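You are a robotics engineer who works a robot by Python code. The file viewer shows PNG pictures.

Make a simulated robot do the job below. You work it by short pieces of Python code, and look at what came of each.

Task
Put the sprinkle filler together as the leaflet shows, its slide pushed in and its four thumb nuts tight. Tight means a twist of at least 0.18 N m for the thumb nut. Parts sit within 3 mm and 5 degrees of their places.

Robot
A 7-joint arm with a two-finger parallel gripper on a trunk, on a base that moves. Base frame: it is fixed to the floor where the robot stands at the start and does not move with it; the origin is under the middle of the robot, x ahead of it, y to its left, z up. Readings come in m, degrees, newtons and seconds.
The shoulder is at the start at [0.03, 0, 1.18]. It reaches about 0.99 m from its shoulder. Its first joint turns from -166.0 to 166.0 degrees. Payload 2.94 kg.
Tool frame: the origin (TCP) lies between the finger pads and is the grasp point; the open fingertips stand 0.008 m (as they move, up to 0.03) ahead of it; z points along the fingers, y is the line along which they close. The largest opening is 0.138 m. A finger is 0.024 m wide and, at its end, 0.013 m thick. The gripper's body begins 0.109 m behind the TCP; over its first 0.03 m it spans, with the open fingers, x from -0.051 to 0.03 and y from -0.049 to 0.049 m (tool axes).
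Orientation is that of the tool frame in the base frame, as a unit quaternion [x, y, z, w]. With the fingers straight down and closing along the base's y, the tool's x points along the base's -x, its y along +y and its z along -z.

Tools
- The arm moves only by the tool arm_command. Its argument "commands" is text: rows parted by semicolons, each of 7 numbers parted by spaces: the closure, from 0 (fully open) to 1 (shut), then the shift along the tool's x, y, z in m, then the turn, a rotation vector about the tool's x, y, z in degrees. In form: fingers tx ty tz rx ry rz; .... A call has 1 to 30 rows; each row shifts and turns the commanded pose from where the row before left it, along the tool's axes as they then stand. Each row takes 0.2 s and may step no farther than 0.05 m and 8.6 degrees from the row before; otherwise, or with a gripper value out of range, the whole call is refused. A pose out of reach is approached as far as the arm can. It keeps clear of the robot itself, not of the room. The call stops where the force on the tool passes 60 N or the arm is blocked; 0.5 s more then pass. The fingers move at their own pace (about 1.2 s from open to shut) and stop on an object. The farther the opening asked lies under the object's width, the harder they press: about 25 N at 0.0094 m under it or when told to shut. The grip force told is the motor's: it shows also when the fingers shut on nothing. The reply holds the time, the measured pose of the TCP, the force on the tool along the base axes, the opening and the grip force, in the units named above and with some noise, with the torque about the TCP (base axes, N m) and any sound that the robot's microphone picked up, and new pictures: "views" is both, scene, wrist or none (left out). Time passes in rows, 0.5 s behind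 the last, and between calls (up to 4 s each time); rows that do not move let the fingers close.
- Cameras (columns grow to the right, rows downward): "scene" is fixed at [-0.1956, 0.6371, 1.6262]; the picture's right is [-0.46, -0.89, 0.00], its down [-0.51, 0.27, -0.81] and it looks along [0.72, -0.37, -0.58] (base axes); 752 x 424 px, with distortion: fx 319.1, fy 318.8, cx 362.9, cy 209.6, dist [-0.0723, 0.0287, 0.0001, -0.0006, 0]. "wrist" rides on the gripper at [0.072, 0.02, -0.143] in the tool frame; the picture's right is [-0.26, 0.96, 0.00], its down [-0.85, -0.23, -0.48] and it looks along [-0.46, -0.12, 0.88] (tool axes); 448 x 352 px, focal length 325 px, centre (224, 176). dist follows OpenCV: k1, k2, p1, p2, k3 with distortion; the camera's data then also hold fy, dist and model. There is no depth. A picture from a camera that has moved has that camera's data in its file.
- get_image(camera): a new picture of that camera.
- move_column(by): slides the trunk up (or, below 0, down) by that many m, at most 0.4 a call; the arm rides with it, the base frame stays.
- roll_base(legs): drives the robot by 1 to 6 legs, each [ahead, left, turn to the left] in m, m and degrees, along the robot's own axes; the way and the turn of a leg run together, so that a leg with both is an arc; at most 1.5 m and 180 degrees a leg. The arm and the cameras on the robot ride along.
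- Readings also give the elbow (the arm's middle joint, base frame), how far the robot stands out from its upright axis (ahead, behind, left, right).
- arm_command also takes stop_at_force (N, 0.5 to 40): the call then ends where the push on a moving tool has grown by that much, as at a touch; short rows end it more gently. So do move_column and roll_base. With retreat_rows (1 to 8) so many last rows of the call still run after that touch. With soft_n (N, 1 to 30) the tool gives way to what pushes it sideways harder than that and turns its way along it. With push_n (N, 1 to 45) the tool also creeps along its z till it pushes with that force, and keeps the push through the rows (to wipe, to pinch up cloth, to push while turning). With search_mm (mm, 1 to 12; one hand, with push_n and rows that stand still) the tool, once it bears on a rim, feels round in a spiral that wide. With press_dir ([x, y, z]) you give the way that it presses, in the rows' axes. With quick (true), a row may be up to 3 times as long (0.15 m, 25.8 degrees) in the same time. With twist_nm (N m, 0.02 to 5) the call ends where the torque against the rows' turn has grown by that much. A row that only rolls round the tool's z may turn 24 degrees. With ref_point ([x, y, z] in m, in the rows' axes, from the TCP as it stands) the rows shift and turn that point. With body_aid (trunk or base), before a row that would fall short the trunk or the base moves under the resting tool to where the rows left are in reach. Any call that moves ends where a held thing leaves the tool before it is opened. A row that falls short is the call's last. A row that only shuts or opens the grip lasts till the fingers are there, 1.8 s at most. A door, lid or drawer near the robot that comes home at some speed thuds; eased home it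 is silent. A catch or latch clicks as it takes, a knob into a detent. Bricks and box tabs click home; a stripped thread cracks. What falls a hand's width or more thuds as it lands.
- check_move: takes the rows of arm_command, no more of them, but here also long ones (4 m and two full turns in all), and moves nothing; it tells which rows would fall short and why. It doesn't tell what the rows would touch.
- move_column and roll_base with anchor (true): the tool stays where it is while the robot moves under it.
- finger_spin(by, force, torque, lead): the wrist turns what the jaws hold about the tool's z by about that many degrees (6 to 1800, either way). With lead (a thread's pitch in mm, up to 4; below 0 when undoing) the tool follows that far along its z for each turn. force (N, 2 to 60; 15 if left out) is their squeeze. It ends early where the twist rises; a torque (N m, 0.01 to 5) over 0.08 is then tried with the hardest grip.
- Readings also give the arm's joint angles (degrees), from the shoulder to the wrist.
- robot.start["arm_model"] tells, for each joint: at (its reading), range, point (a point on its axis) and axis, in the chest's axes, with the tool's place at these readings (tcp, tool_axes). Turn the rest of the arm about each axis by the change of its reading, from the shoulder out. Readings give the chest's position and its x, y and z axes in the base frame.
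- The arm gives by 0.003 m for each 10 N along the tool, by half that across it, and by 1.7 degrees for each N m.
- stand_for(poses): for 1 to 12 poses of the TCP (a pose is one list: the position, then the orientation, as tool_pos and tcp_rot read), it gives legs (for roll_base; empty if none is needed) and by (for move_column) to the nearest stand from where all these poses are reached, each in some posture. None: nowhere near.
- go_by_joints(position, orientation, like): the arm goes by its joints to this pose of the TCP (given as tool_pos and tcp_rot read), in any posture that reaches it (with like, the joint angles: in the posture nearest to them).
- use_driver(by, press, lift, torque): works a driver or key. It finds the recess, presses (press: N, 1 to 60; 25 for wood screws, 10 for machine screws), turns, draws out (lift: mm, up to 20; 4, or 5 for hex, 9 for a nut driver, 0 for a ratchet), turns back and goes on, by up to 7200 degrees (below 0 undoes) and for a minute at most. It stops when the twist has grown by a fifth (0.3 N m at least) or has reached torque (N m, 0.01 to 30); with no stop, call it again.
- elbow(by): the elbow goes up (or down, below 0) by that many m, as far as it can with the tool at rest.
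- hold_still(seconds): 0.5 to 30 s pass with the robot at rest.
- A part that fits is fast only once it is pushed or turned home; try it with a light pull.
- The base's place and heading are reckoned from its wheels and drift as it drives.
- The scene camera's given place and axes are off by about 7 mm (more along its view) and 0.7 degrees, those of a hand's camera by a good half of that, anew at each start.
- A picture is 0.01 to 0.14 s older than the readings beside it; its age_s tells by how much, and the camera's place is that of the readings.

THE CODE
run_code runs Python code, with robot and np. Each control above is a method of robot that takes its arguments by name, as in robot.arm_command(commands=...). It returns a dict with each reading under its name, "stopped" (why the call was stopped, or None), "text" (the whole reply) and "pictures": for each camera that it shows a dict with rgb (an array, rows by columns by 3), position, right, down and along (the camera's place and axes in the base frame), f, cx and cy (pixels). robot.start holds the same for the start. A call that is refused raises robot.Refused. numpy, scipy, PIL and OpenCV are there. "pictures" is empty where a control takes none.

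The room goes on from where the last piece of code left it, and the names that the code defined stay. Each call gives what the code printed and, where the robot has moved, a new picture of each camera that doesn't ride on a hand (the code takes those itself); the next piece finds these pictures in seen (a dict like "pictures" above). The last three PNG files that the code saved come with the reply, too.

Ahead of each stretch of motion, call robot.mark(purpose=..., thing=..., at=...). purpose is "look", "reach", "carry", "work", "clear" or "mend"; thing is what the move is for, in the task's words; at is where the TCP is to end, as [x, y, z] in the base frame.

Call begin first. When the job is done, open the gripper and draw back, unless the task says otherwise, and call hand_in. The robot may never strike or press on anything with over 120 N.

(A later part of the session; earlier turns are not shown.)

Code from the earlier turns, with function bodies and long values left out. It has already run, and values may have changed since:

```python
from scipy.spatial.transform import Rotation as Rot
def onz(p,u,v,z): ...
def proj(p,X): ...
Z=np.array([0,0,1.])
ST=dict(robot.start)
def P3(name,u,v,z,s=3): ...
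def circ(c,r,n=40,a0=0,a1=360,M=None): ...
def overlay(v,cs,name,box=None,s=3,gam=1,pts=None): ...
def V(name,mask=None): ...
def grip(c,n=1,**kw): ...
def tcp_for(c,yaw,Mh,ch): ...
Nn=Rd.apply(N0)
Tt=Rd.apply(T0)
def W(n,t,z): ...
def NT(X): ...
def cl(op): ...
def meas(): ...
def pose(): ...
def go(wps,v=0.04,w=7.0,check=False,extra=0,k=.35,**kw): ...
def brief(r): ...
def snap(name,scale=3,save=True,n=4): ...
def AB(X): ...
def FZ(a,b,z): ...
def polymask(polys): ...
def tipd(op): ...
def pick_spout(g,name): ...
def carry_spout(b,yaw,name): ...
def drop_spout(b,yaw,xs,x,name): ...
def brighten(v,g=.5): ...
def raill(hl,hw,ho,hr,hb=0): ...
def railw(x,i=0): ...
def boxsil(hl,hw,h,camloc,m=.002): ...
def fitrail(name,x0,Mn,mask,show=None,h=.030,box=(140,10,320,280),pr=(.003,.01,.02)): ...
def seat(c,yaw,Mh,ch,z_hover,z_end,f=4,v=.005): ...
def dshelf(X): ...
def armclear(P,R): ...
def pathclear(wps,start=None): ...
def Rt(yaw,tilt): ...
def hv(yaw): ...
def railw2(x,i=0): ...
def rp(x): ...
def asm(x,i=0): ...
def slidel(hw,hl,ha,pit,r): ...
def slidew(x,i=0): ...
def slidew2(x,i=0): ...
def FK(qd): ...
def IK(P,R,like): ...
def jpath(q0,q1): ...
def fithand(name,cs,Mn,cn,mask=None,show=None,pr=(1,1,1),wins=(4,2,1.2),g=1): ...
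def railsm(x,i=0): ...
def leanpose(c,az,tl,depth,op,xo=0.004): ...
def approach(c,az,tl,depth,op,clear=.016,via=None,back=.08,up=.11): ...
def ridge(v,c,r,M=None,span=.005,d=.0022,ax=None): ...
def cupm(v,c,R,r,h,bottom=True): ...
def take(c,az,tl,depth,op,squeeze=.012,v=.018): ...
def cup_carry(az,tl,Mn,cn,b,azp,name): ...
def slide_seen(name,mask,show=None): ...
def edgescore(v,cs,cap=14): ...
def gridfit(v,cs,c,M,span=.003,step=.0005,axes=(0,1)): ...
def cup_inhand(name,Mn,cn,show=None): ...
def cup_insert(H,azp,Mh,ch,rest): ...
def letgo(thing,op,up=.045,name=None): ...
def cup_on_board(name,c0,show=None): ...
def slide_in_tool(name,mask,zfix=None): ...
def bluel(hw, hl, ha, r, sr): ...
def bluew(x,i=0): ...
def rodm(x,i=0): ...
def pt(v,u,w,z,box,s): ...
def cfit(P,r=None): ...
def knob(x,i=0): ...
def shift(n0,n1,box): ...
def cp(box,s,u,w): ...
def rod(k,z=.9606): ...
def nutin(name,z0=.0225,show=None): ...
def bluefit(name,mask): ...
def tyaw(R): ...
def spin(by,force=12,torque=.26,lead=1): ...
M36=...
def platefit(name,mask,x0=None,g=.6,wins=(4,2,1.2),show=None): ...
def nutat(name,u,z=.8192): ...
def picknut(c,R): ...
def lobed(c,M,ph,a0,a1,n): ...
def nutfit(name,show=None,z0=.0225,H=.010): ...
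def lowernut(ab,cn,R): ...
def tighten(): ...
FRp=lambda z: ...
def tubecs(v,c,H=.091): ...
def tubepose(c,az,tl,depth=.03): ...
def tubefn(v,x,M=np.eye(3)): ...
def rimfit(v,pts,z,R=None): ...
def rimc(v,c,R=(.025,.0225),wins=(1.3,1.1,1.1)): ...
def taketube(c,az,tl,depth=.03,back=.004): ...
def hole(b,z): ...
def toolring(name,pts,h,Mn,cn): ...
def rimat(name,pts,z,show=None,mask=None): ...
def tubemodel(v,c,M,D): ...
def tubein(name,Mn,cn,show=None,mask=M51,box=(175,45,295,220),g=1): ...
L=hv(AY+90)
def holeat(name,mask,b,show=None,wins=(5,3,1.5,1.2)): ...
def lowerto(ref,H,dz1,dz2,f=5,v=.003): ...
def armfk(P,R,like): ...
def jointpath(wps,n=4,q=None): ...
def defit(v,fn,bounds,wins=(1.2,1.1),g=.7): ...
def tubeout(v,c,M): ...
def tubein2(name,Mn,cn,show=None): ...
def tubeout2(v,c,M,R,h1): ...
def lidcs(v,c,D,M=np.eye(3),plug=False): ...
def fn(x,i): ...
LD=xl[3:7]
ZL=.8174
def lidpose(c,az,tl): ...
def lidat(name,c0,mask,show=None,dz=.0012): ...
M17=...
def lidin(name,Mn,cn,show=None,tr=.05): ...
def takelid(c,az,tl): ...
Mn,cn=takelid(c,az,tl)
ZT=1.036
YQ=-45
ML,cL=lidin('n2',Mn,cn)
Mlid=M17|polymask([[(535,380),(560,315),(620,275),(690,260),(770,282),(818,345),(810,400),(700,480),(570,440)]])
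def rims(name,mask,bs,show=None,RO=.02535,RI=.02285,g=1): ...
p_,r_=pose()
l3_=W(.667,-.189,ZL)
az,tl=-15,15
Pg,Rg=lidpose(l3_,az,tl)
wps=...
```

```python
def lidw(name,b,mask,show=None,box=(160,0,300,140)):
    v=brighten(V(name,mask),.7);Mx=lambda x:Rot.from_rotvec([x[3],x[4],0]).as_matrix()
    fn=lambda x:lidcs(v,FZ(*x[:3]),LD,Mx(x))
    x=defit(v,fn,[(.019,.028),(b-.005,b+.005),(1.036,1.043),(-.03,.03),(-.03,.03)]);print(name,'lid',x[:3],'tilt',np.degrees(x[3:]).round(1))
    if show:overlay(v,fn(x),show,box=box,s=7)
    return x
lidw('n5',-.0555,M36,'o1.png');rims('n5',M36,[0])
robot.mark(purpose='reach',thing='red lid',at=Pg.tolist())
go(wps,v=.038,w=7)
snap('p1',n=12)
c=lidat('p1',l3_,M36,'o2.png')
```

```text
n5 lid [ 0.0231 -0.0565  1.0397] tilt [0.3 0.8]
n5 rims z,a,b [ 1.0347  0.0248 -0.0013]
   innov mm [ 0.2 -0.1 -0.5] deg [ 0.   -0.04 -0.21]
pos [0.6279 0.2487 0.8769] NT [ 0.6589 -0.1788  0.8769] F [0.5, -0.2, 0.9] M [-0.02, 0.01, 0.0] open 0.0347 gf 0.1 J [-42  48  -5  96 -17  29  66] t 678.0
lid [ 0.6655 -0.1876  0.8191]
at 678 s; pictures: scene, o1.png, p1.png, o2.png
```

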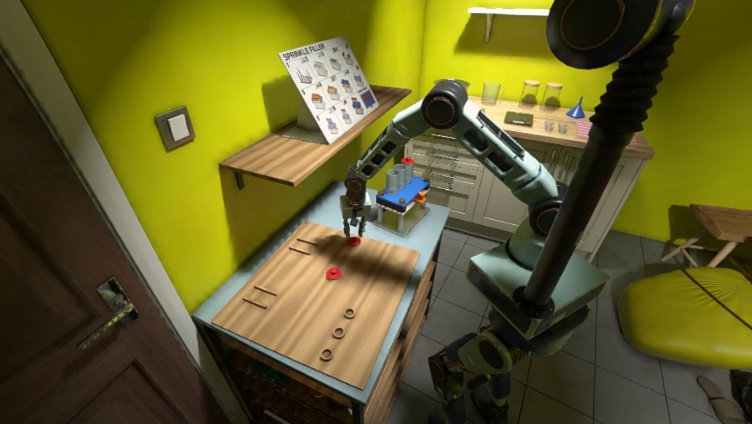

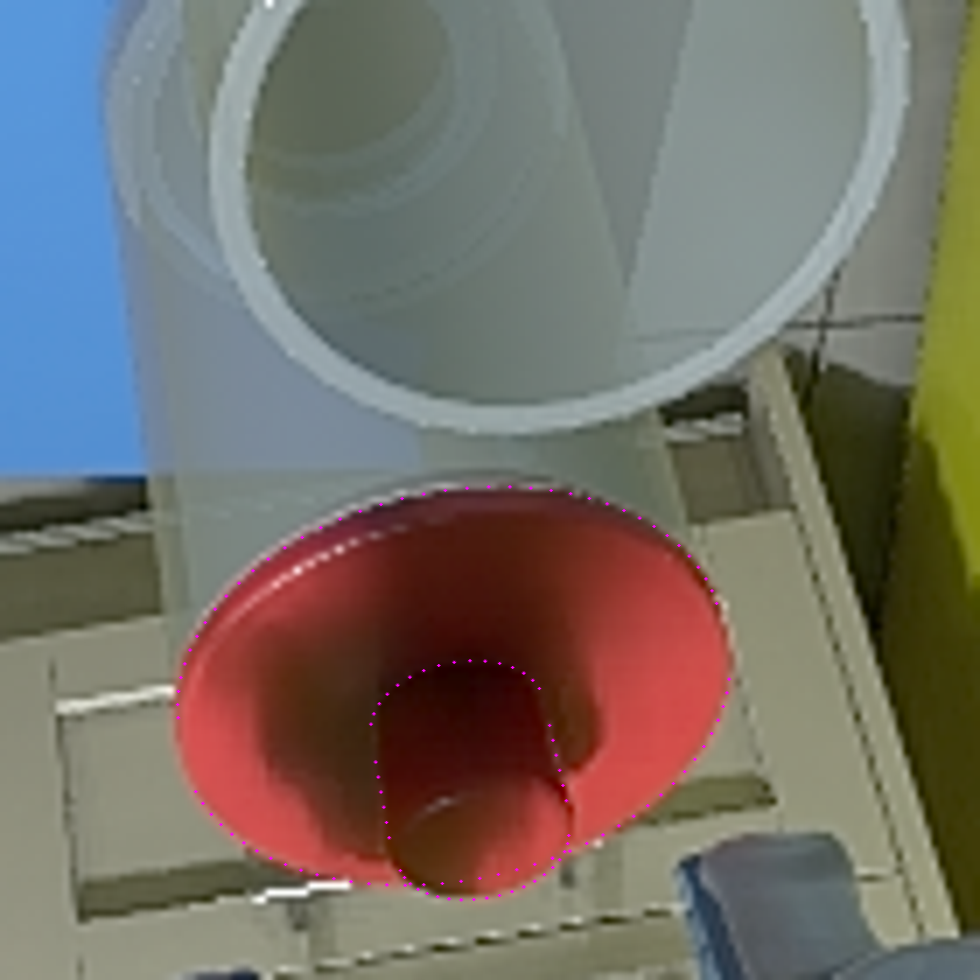

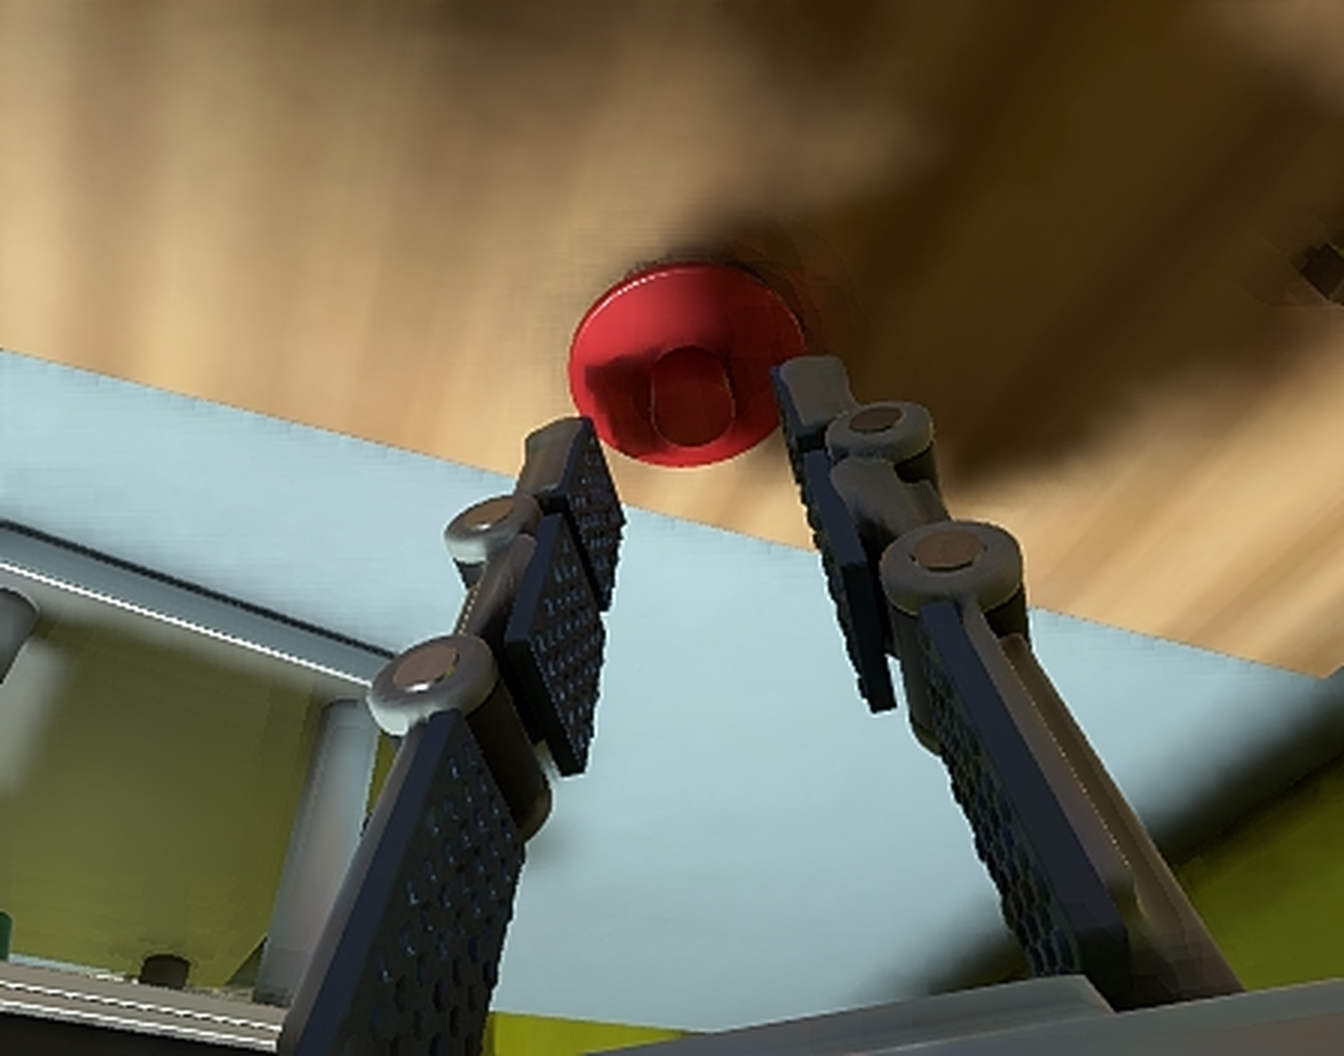

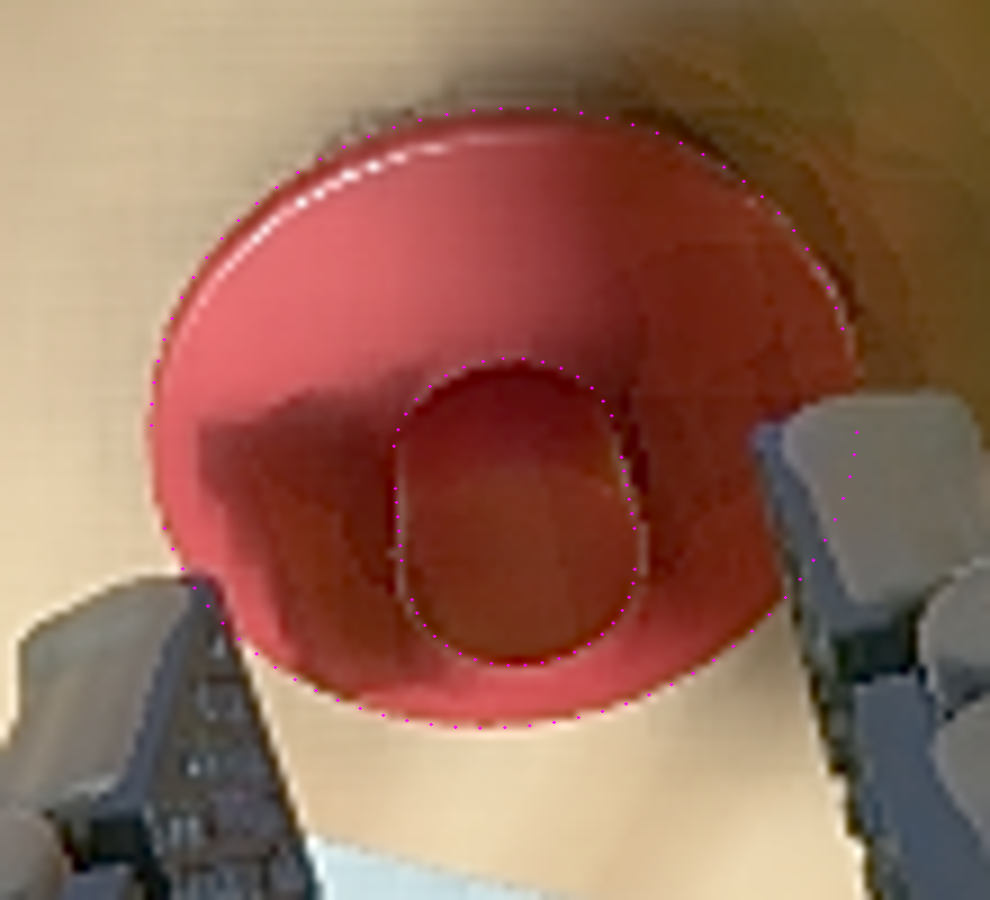

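```python
v=V('p1');c=onz(v,*proj(v,c)[0],.8182);print(NT(c))
Mn,cn=takelid(c,az,tl)
assert .015<ST['opening']<.02
snap('p2',n=12,save=False)
ML,cL=lidin('p2',Mn,cn,'o1.png',tr=.02)
YQ=-50
P1,R1=tcp_for(FZ(.0238,-.0012,ZT+.0094+.012),YQ,Mn,cL)
p_,r_=pose()
wps=[(p_+Z*.04-Nn*.006,r_,None),(W(.605,-.225,1.02),Rt(-32,15),None),(W(.585,-.32,1.108),Rt(-45,15),None),(P1+Z*.012+L*.035,R1,None),(P1+L*.003,R1,None)]
jointpath(wps,2)
robot.mark(purpose='carry',thing='red lid',at=(P1-Z*.018).tolist())
go(wps,v=.034,w=7)
snap('p3',n=12)
```

```text
[ 0.6658 -0.1882  0.8182]
   innov mm [ 0.1  1.  -0.3] deg [ 0.11  0.03 -0.2 ]
pos [0.6341 0.2466 0.8539] NT [ 0.6627 -0.1842  0.8539] F [-0.8, 0.1, -0.6] M [0.0, 0.01, 0.01] open 0.0284 gf 0.0 J [-41  51  -6  94 -17  27  66] t 678.8
pos [0.6341 0.2466 0.8539] NT [ 0.6627 -0.1842  0.8539] F [-0.3, 0.2, 0.2] M [0.04, 0.04, -0.02] open 0.0178 gf 18.8 J [-41  51  -5  94 -17  27  66] t 679.3
  > mean force: [0.14, 0.05, 0.21]
p2 disc [ 5.15 -0.45 35.45] was [ 4.33  0.   35.75] tilt [-0.68  0.48]
[ 0.66  -0.184  0.874] [-41  48  -5  95 -17  28  65] fore 0.093 body 0.115 elbow-up 0.093 cam 0.201
[ 0.657 -0.184  0.894] [-41  45  -5  96 -16  30  65] fore 0.089 body 0.095 elbow-up 0.089 cam 0.185
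[ 0.631 -0.205  0.957] [-41  37  -7 100 -14  36  69] fore 0.104 body 0.036 elbow-up 0.104 cam 0.144
[ 0.605 -0.225  1.02 ] [-41  29  -9 101 -13  44  72] fore 0.145 body 0.035 elbow-up 0.145 cam 0.123
[ 0.595 -0.272  1.064] [-37  26 -11  98 -11  51  71] fore 0.175 body 0.042 elbow-up 0.175 cam 0.115
[ 0.585 -0.32   1.108] [-33  24 -13  93 -10  58  70] fore 0.211 body 0.059 elbow-up 0.211 cam 0.118
[ 0.586 -0.357  1.106] [-30  26 -14  90  -9  58  68] fore 0.207 body 0.058 elbow-up 0.207 cam 0.112
[ 0.587 -0.393  1.105] [-26  29 -15  86  -7  59  66] fore 0.204 body 0.057 elbow-up 0.204 cam 0.106
[ 0.584 -0.409  1.099] [-25  30 -15  86  -7  58  64] fore 0.200 body 0.058 elbow-up 0.200 cam 0.106
[ 0.581 -0.424  1.093] [-23  31 -15  85  -6  57  62] fore 0.197 body 0.059 elbow-up 0.197 cam 0.108
   innov mm [0.7 0.5 0. ] deg [-0.28  0.03  0.1 ]
pos [0.7118 0.0051 1.093 ] NT [ 0.5812 -0.4245  1.093 ] F [0.6, 0.2, -0.3] M [0.01, -0.01, 0.01] open 0.0178 gf 18.5 J [-24  31 -16  85  -6  57  62] t 682.6
at 683 s; pictures: scene, o1.png, p3.png
```

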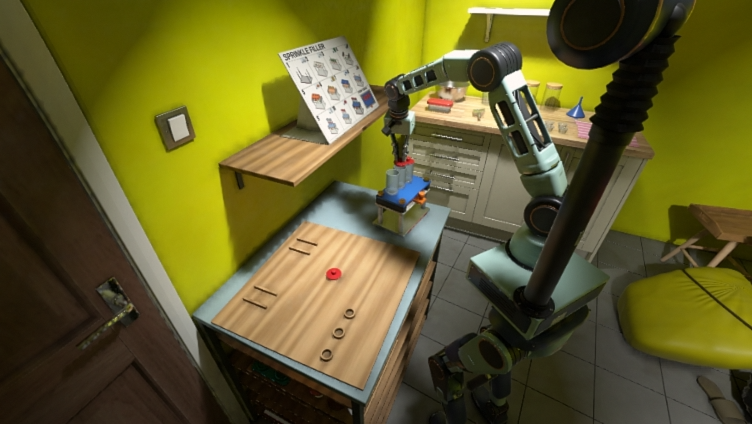

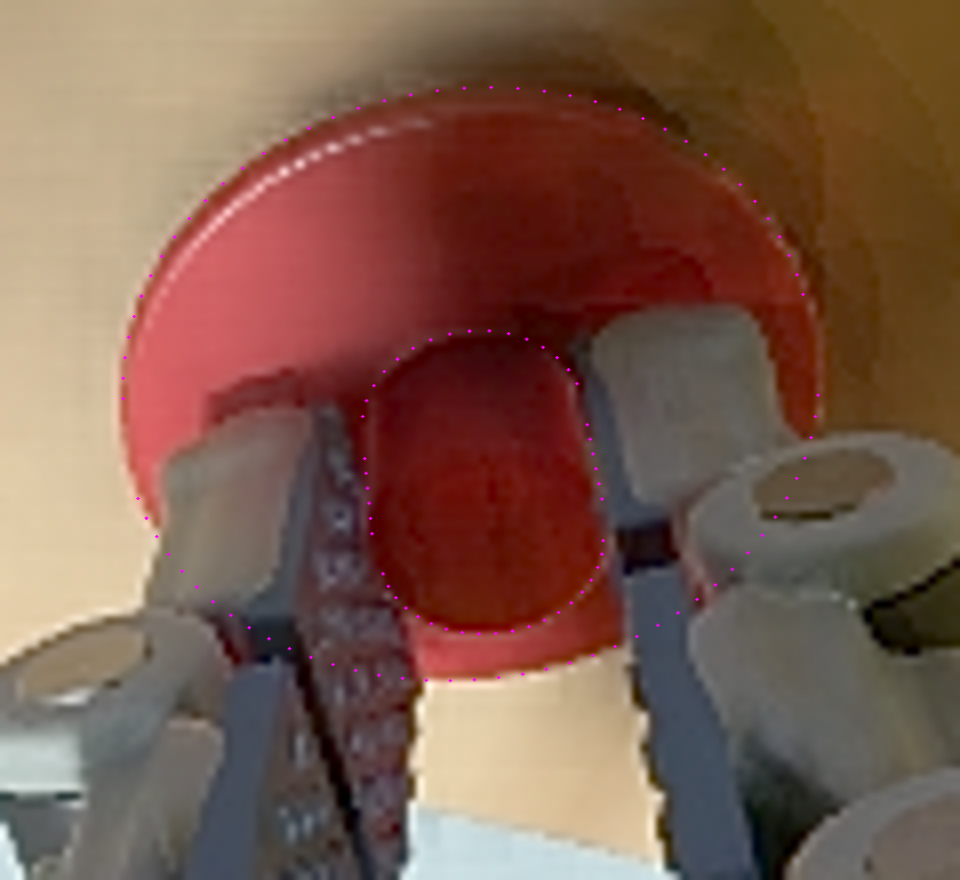

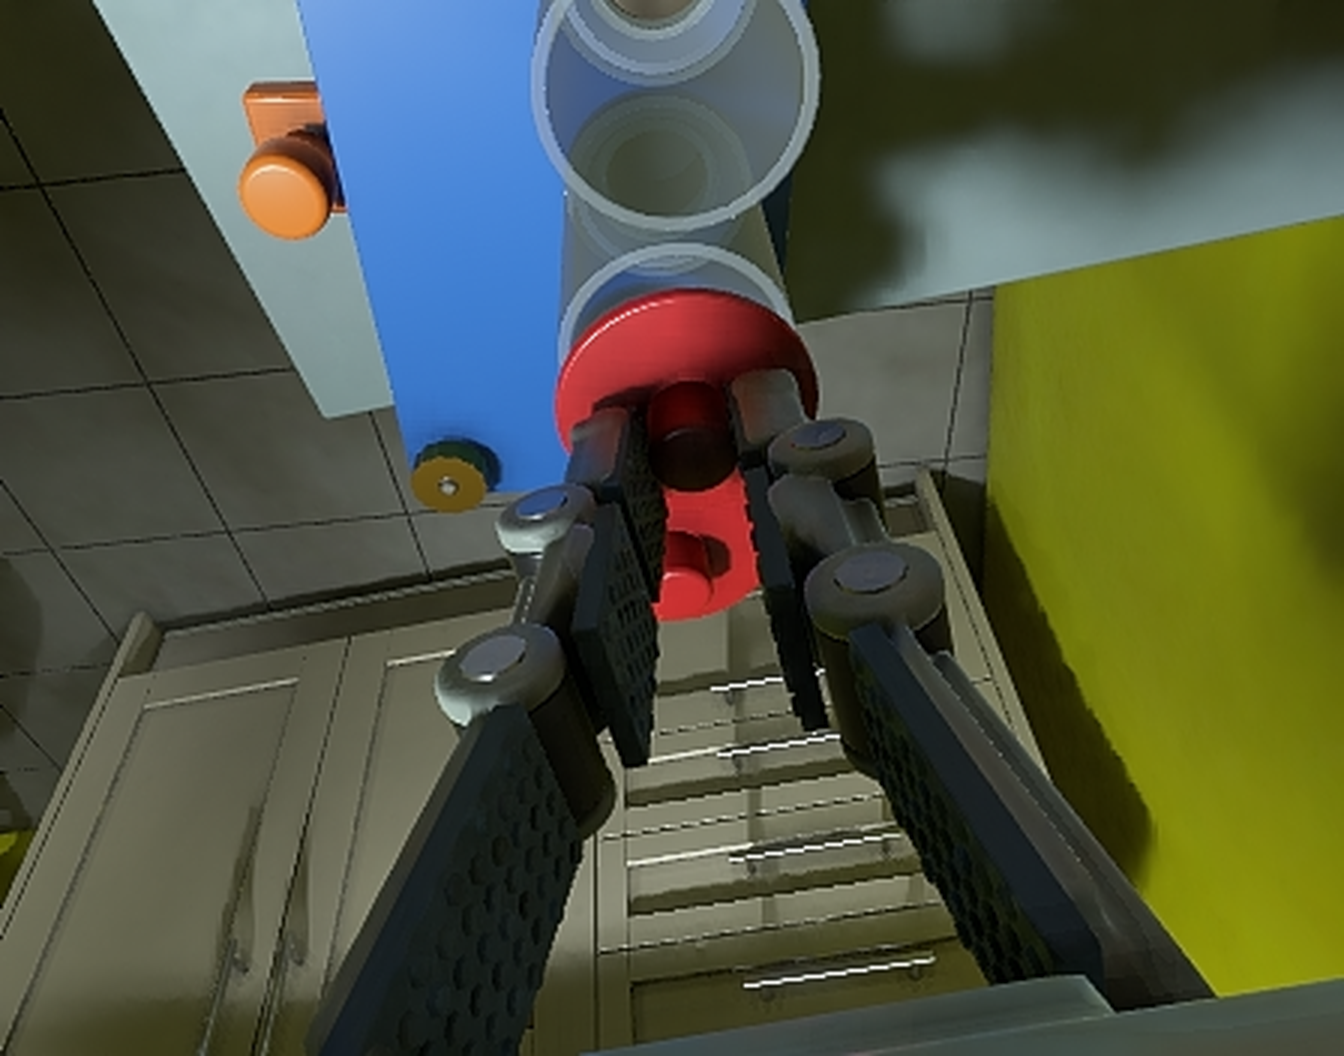

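```python
Mlid2=M17|polymask([[(548,400),(570,335),(625,293),(695,280),(770,298),(825,365),(820,430),(760,600),(690,630),(570,450)]])
x=rims('p3',Mlid2,[0,.0548],'o1.png')
M3,c3_=lidin('p3',Mn,cL,tr=.02)
p_,r_=pose();print('lid',AB(p_+r_.apply(cL)),AB(p_+r_.apply(c3_)),'FR',AB(P3('p3',447,486,.9598)))
```

```text
p3 rims z,a,b [1.0346 0.0236 0.0008 0.0236 0.0543]
p3 disc [ 5.19 -0.38 35.18] was [ 5.15 -0.45 35.45] tilt [-0.45  0.41]
lid [0.0241 0.0018 1.0574] [0.0241 0.0019 1.0577] FR [-0.0488 -0.0967  0.9598]
at 683 s; pictures: o1.png
```

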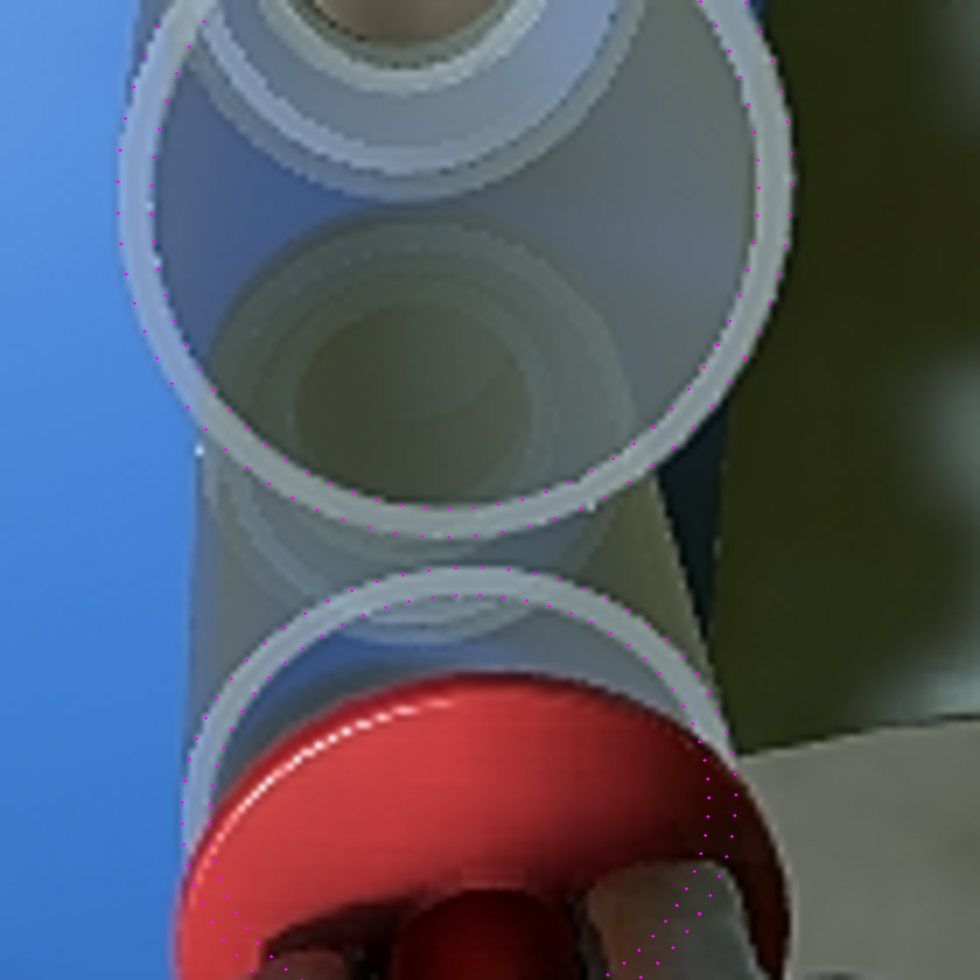

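```python
r=lowerto(cL,FZ(.0236,.0010,0),.009,.025,f=4,v=.002)
snap('p4',n=12)
```

```text
innov mm [ 0.  -1.1  0.6] deg [-0.18  0.04  0.1 ]
pos [0.7117 0.0042 1.084 ] NT [ 0.5805 -0.4252  1.084 ] F [0.9, 0.6, 0.6] M [-0.02, 0.0, 0.03] open 0.0178 gf 18.9 J [-24  31 -16  86  -6  56  62] t 683.7
   innov mm [ 0.3  0.  -0. ] deg [-0.18  0.04  0.11]
pos [0.7117 0.0042 1.0746] NT [ 0.5805 -0.4252  1.0746] F [0.2, -0.6, 0.8] M [-0.03, -0.04, 0.01] open 0.0178 gf 18.9 J [-24  32 -16  87  -6  55  62] t 685.9
  > stopped in row 9: the force on the tool changed by as much as was asked; the commanded pose now lies on the row's line, as far along as the tool got
ref at [0.0236 0.001  1.039 ]
at 686 s; pictures: scene, p4.png
```

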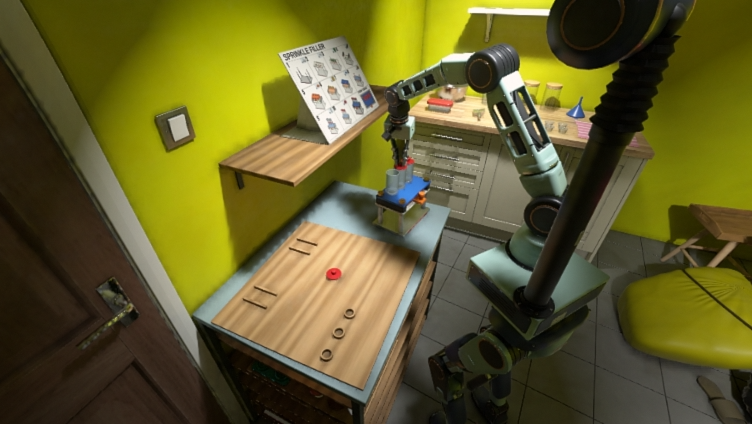

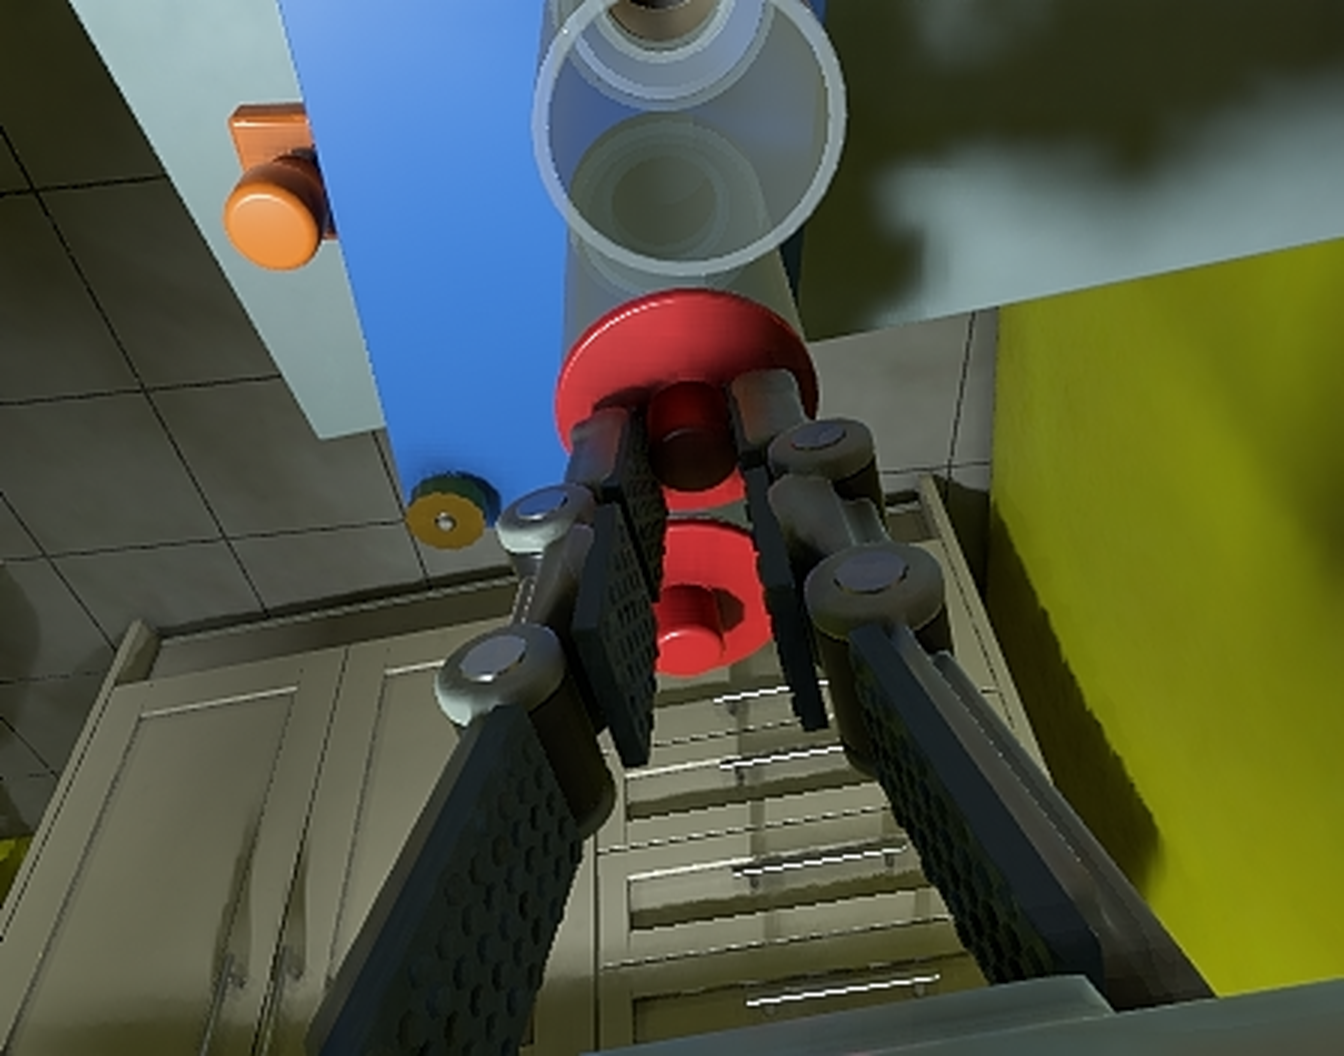

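```python
p_,r_=pose()
robot.mark(purpose='clear',thing='red lid',at=(p_+Z*.03).tolist())
grip(cl(.034));go([(p_+Z*.028-hv(YQ)*.006,r_,None)],v=.025)
snap('p5',n=12)
l2_=W(.6544,-.009,ZL);az,tl=-15,15
Pg,Rg=lidpose(l2_,az,tl)
wps=[(W(.578,-.31,1.098),Rt(-44,15),None),(W(.595,-.10,1.0),Rt(-27,15),None),(Pg+Z*.06-hv(az)*.015-Nn*.012-Tt*.012,Rt(az-2,tl),None),(Pg+Z*.024-hv(az)*.008,Rg,None)]
jointpath(wps+[(Pg,Rg,None)],2)
robot.mark(purpose='reach',thing='red lid',at=Pg.tolist())
go(wps,v=.04,w=7)
snap('q1',n=12)
c=lidat('q1',l2_,M36,'o2.png')
```

```text
pos [0.7117 0.0042 1.0746] NT [ 0.5805 -0.4252  1.0746] F [-0.5, -1.2, -0.5] M [-0.01, 0.0, 0.02] open 0.0345 gf 0.0 J [-24  32 -16  87  -6  55  62] t 686.4
  > mean force: [0.06, 0.1, 0.03]
   innov mm [-0.6 -0.1 -0.4] deg [-0.13  0.04  0.1 ]
pos [0.7077 0.0087 1.1024] NT [ 0.58   -0.4191  1.1024] F [0.1, -0.4, 0.3] M [-0.02, 0.0, 0.0] open 0.0345 gf 0.2 J [-24  30 -16  86  -6  58  62] t 687.3
[ 0.579 -0.365  1.1  ] [-30  26 -15  91  -8  56  66] fore 0.206 body 0.062 elbow-up 0.206 cam 0.118
[ 0.578 -0.31   1.098] [-35  23 -14  96 -10  55  70] fore 0.208 body 0.062 elbow-up 0.208 cam 0.124
[ 0.586 -0.205  1.049] [-44  24 -10 103 -13  48  77] fore 0.174 body 0.051 elbow-up 0.174 cam 0.130
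[ 0.595 -0.1    1.   ] [-54  29  -7 104 -16  43  84] fore 0.148 body 0.050 elbow-up 0.148 cam 0.148
[ 0.612 -0.053  0.957] [-58  36  -6 101 -17  40  86] fore 0.124 body 0.048 elbow-up 0.124 cam 0.162
[ 0.63  -0.005  0.913] [-61  44  -5  95 -18  38  87] fore 0.110 body 0.079 elbow-up 0.110 cam 0.189
[ 0.638 -0.002  0.895] [-61  46  -5  93 -18  37  86] fore 0.105 body 0.095 elbow-up 0.105 cam 0.199
[0.646 0.001 0.877] [-61  49  -5  91 -18  36  86] fore 0.104 body 0.112 elbow-up 0.104 cam 0.210
[ 0.649 -0.002  0.865] [-60  51  -5  91 -19  35  86] fore 0.107 body 0.124 elbow-up 0.107 cam 0.218
[ 0.651 -0.005  0.853] [-60  52  -5  90 -19  34  86] fore 0.112 body 0.136 elbow-up 0.112 cam 0.227
   innov mm [-0.8  1.   1.7] deg [0.02 0.35 0.17]
pos [0.5102 0.3862 0.8777] NT [0.6463 0.0017 0.8777] F [0.2, 0.0, -0.5] M [0.0, 0.01, -0.03] open 0.0345 gf 0.1 J [-60  49  -4  91 -19  36  86] t 690.6
lid [ 0.6537 -0.0093  0.8176]
at 691 s; pictures: scene, p5.png, q1.png, o2.png
```

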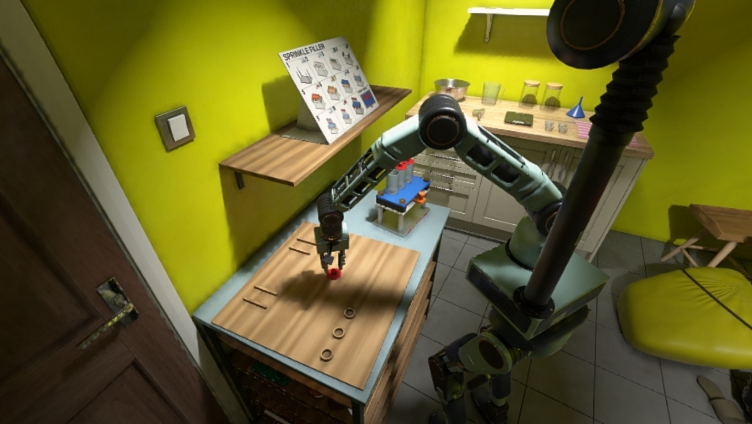

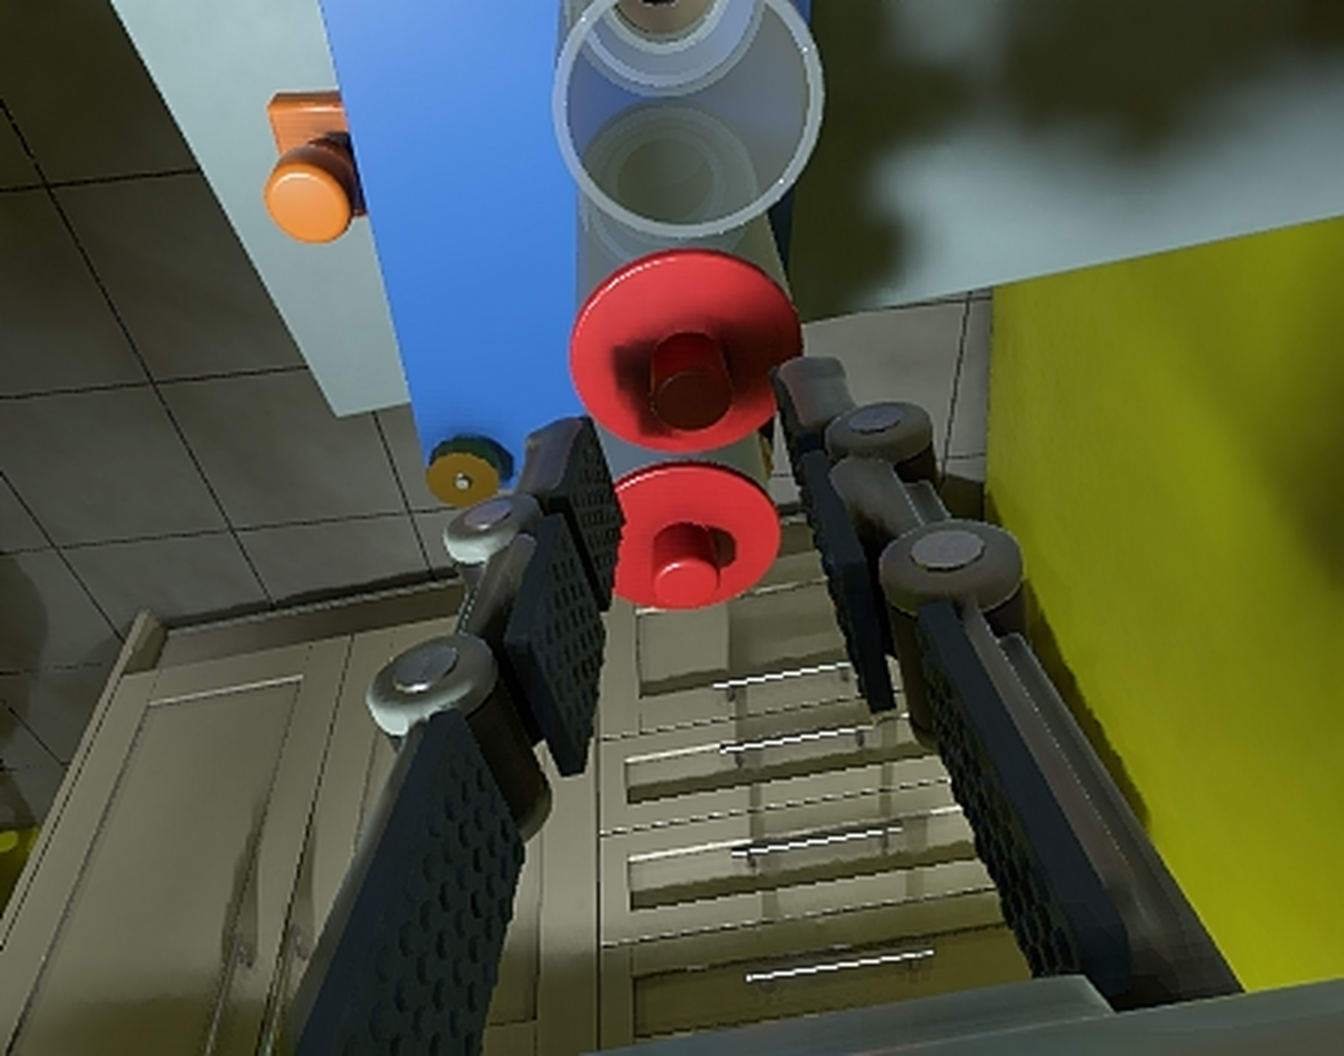

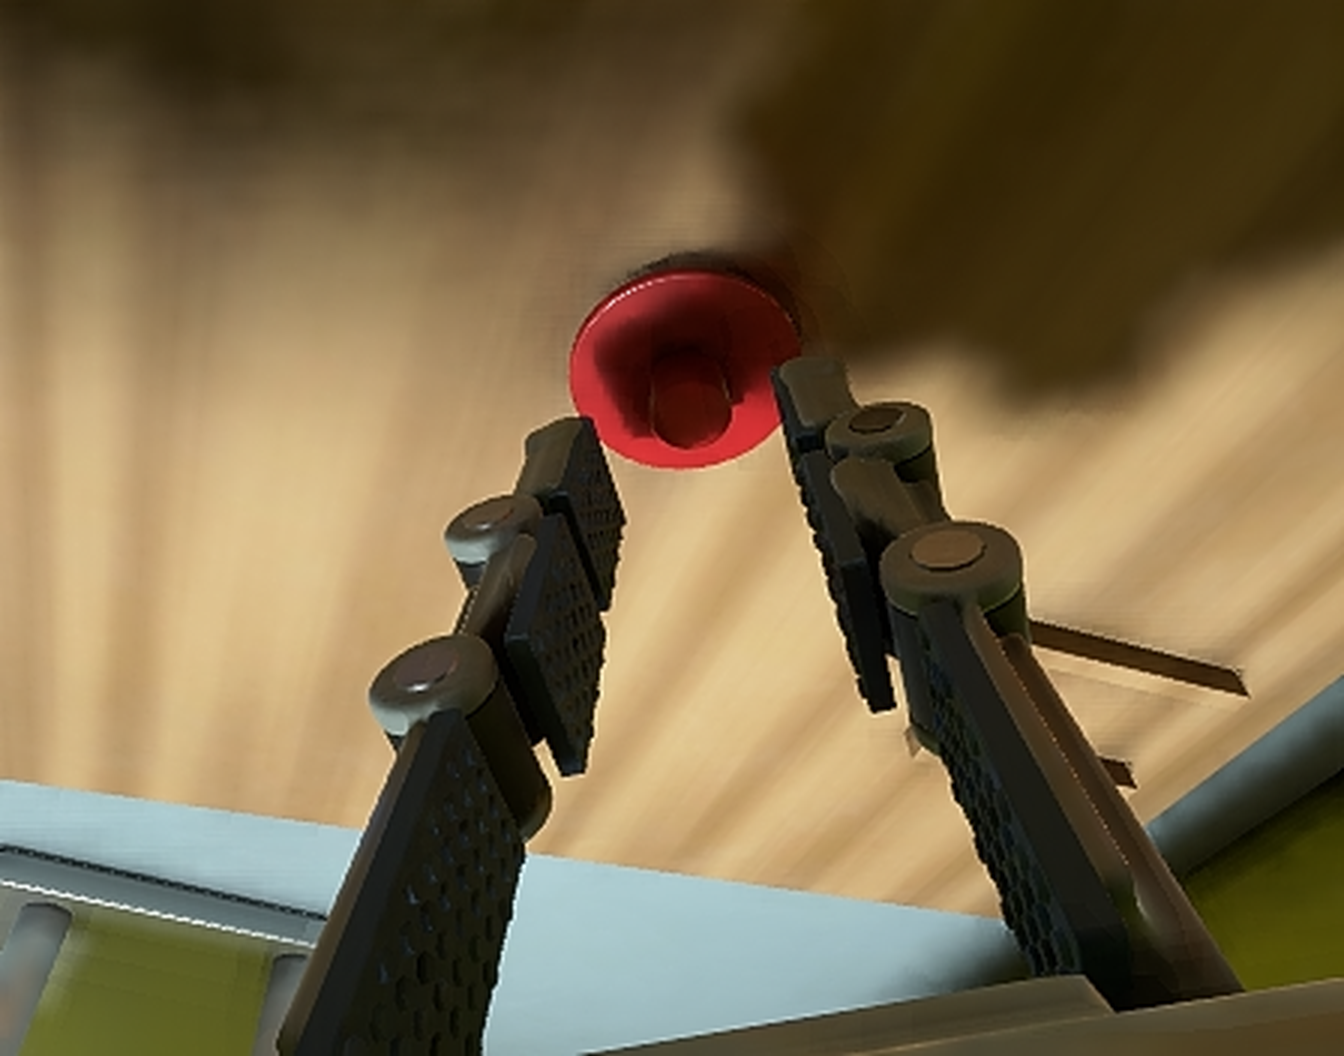

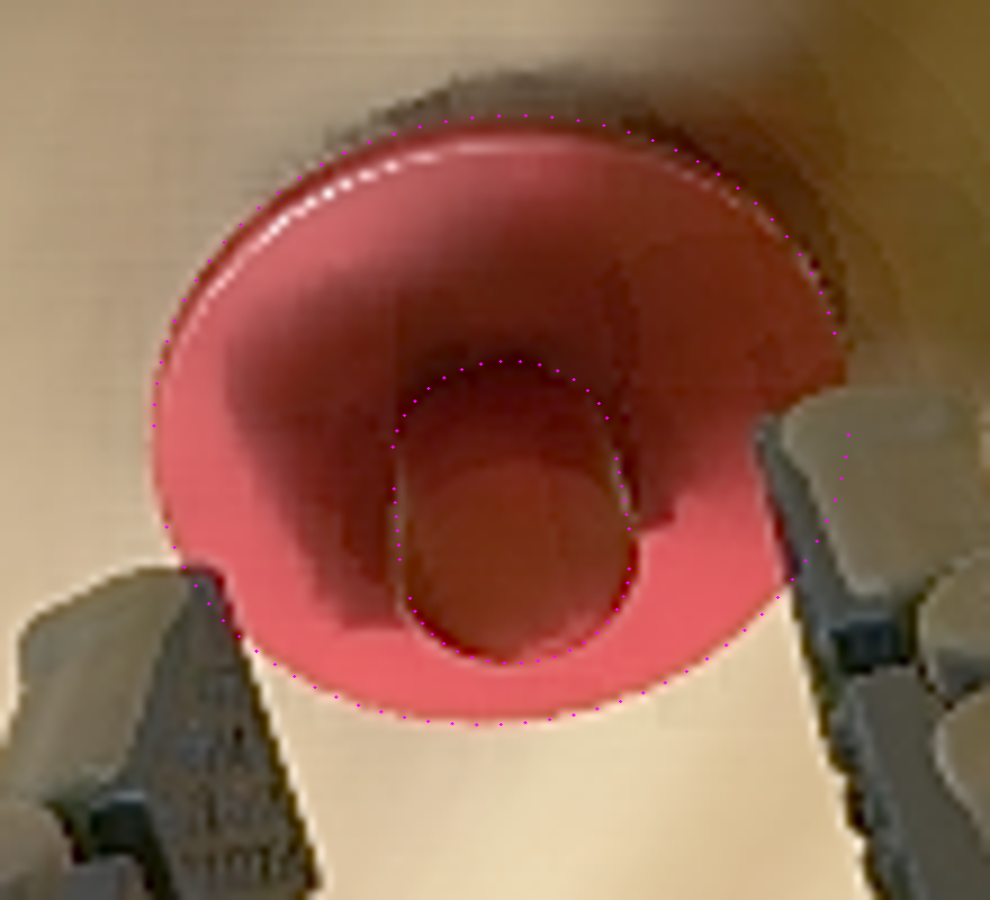

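```python
lidw('p5',0,M36);lidw('p5',-.0555,M36);rims('p5',M36,[.0548])
Mn,cn=takelid(c,az,tl)
assert .015<ST['opening']<.02
snap('q2',n=12,save=False)
ML,cL=lidin('q2',Mn,cn,tr=.02)
P1,R1=tcp_for(FZ(.0236,.0543,ZT+.0094+.018),YQ,Mn,cL)
p_,r_=pose()
wps=[(p_+Z*.04-Nn*.006,r_,None),(W(.60,-.11,1.0),Rt(-28,15),None),(W(.59,-.28,1.108),Rt(-46,15),None),(P1+Z*.008+L*.03,R1,None),(P1,R1,None)]
jointpath(wps,2)
robot.mark(purpose='carry',thing='red lid',at=(P1-Z*.024).tolist())
go(wps,v=.034,w=7)
snap('q3',n=12)
x=rims('q3',Mlid2,[.0548],'o1.png')
M3,c3_=lidin('q3',Mn,cL,tr=.02)
p_,r_=pose();print('lid',AB(p_+r_.apply(cL)),AB(p_+r_.apply(c3_)))
```

```text
p5 lid [0.0239 0.0008 1.04  ] tilt [0.7 0.2]
p5 lid [ 0.0227 -0.0529  1.0427] tilt [1.5 1.9]
p5 rims z,a,b [1.0345 0.0243 0.053 ]
   innov mm [-0.2 -0.6  0.4] deg [0.07 0.21 0.11]
pos [0.5178 0.3831 0.8533] NT [ 0.6505 -0.0053  0.8533] F [-0.1, 0.3, -0.8] M [0.01, 0.0, 0.0] open 0.0281 gf 0.1 J [-59  52  -4  90 -19  34  86] t 691.6
pos [0.5178 0.3831 0.8533] NT [ 0.6505 -0.0053  0.8533] F [0.0, -0.9, 0.4] M [-0.03, -0.01, 0.01] open 0.0176 gf 18.5 J [-59  52  -4  90 -19  34  86] t 692.7
  > mean force: [-0.15, -0.14, 0.08]
q2 disc [ 2.   -0.82 40.2 ] was [ 4.33  0.   35.75] tilt [-1.03  0.37]
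[ 0.648 -0.005  0.873] [-60  50  -4  91 -19  35  85] fore 0.104 body 0.116 elbow-up 0.104 cam 0.211
[ 0.645 -0.005  0.893] [-60  47  -4  92 -19  37  85] fore 0.100 body 0.096 elbow-up 0.100 cam 0.197
[ 0.622 -0.058  0.947] [-56  38  -6  99 -17  39  85] fore 0.113 body 0.050 elbow-up 0.113 cam 0.161
[ 0.6  -0.11  1.  ] [-53  30  -8 103 -15  44  84] fore 0.143 body 0.045 elbow-up 0.143 cam 0.142
[ 0.595 -0.195  1.054] [-46  25 -11 101 -13  50  79] fore 0.169 body 0.042 elbow-up 0.170 cam 0.119
[ 0.59  -0.28   1.108] [-39  24 -14  94 -10  59  75] fore 0.207 body 0.055 elbow-up 0.207 cam 0.112
[ 0.593 -0.31   1.109] [-36  25 -15  91  -9  59  73] fore 0.205 body 0.054 elbow-up 0.205 cam 0.105
[ 0.596 -0.339  1.111] [-33  27 -15  88  -8  60  72] fore 0.203 body 0.048 elbow-up 0.203 cam 0.099
[ 0.593 -0.354  1.107] [-31  28 -15  88  -8  60  70] fore 0.201 body 0.051 elbow-up 0.201 cam 0.100
[ 0.59  -0.369  1.103] [-30  28 -15  87  -7  59  68] fore 0.200 body 0.053 elbow-up 0.200 cam 0.101
   innov mm [-0.4 -0.4  0.8] deg [ 0.18 -0.09 -0.03]
pos [0.6858 0.0554 1.103 ] NT [ 0.5903 -0.3686  1.103 ] F [0.1, 0.0, -0.5] M [0.03, 0.01, 0.01] open 0.0176 gf 17.7 J [-30  28 -16  88  -7  58  68] t 696.4
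q3 rims z,a,b [1.034  0.0251 0.0535]
q3 disc [ 4.26 -0.48 35.7 ] was [ 2.   -0.82 40.2 ] tilt [-1.08  0.1 ]
lid [0.0234 0.0543 1.0637] [0.023  0.0576 1.0674]
at 696 s; pictures: scene, q3.png, o1.png
```

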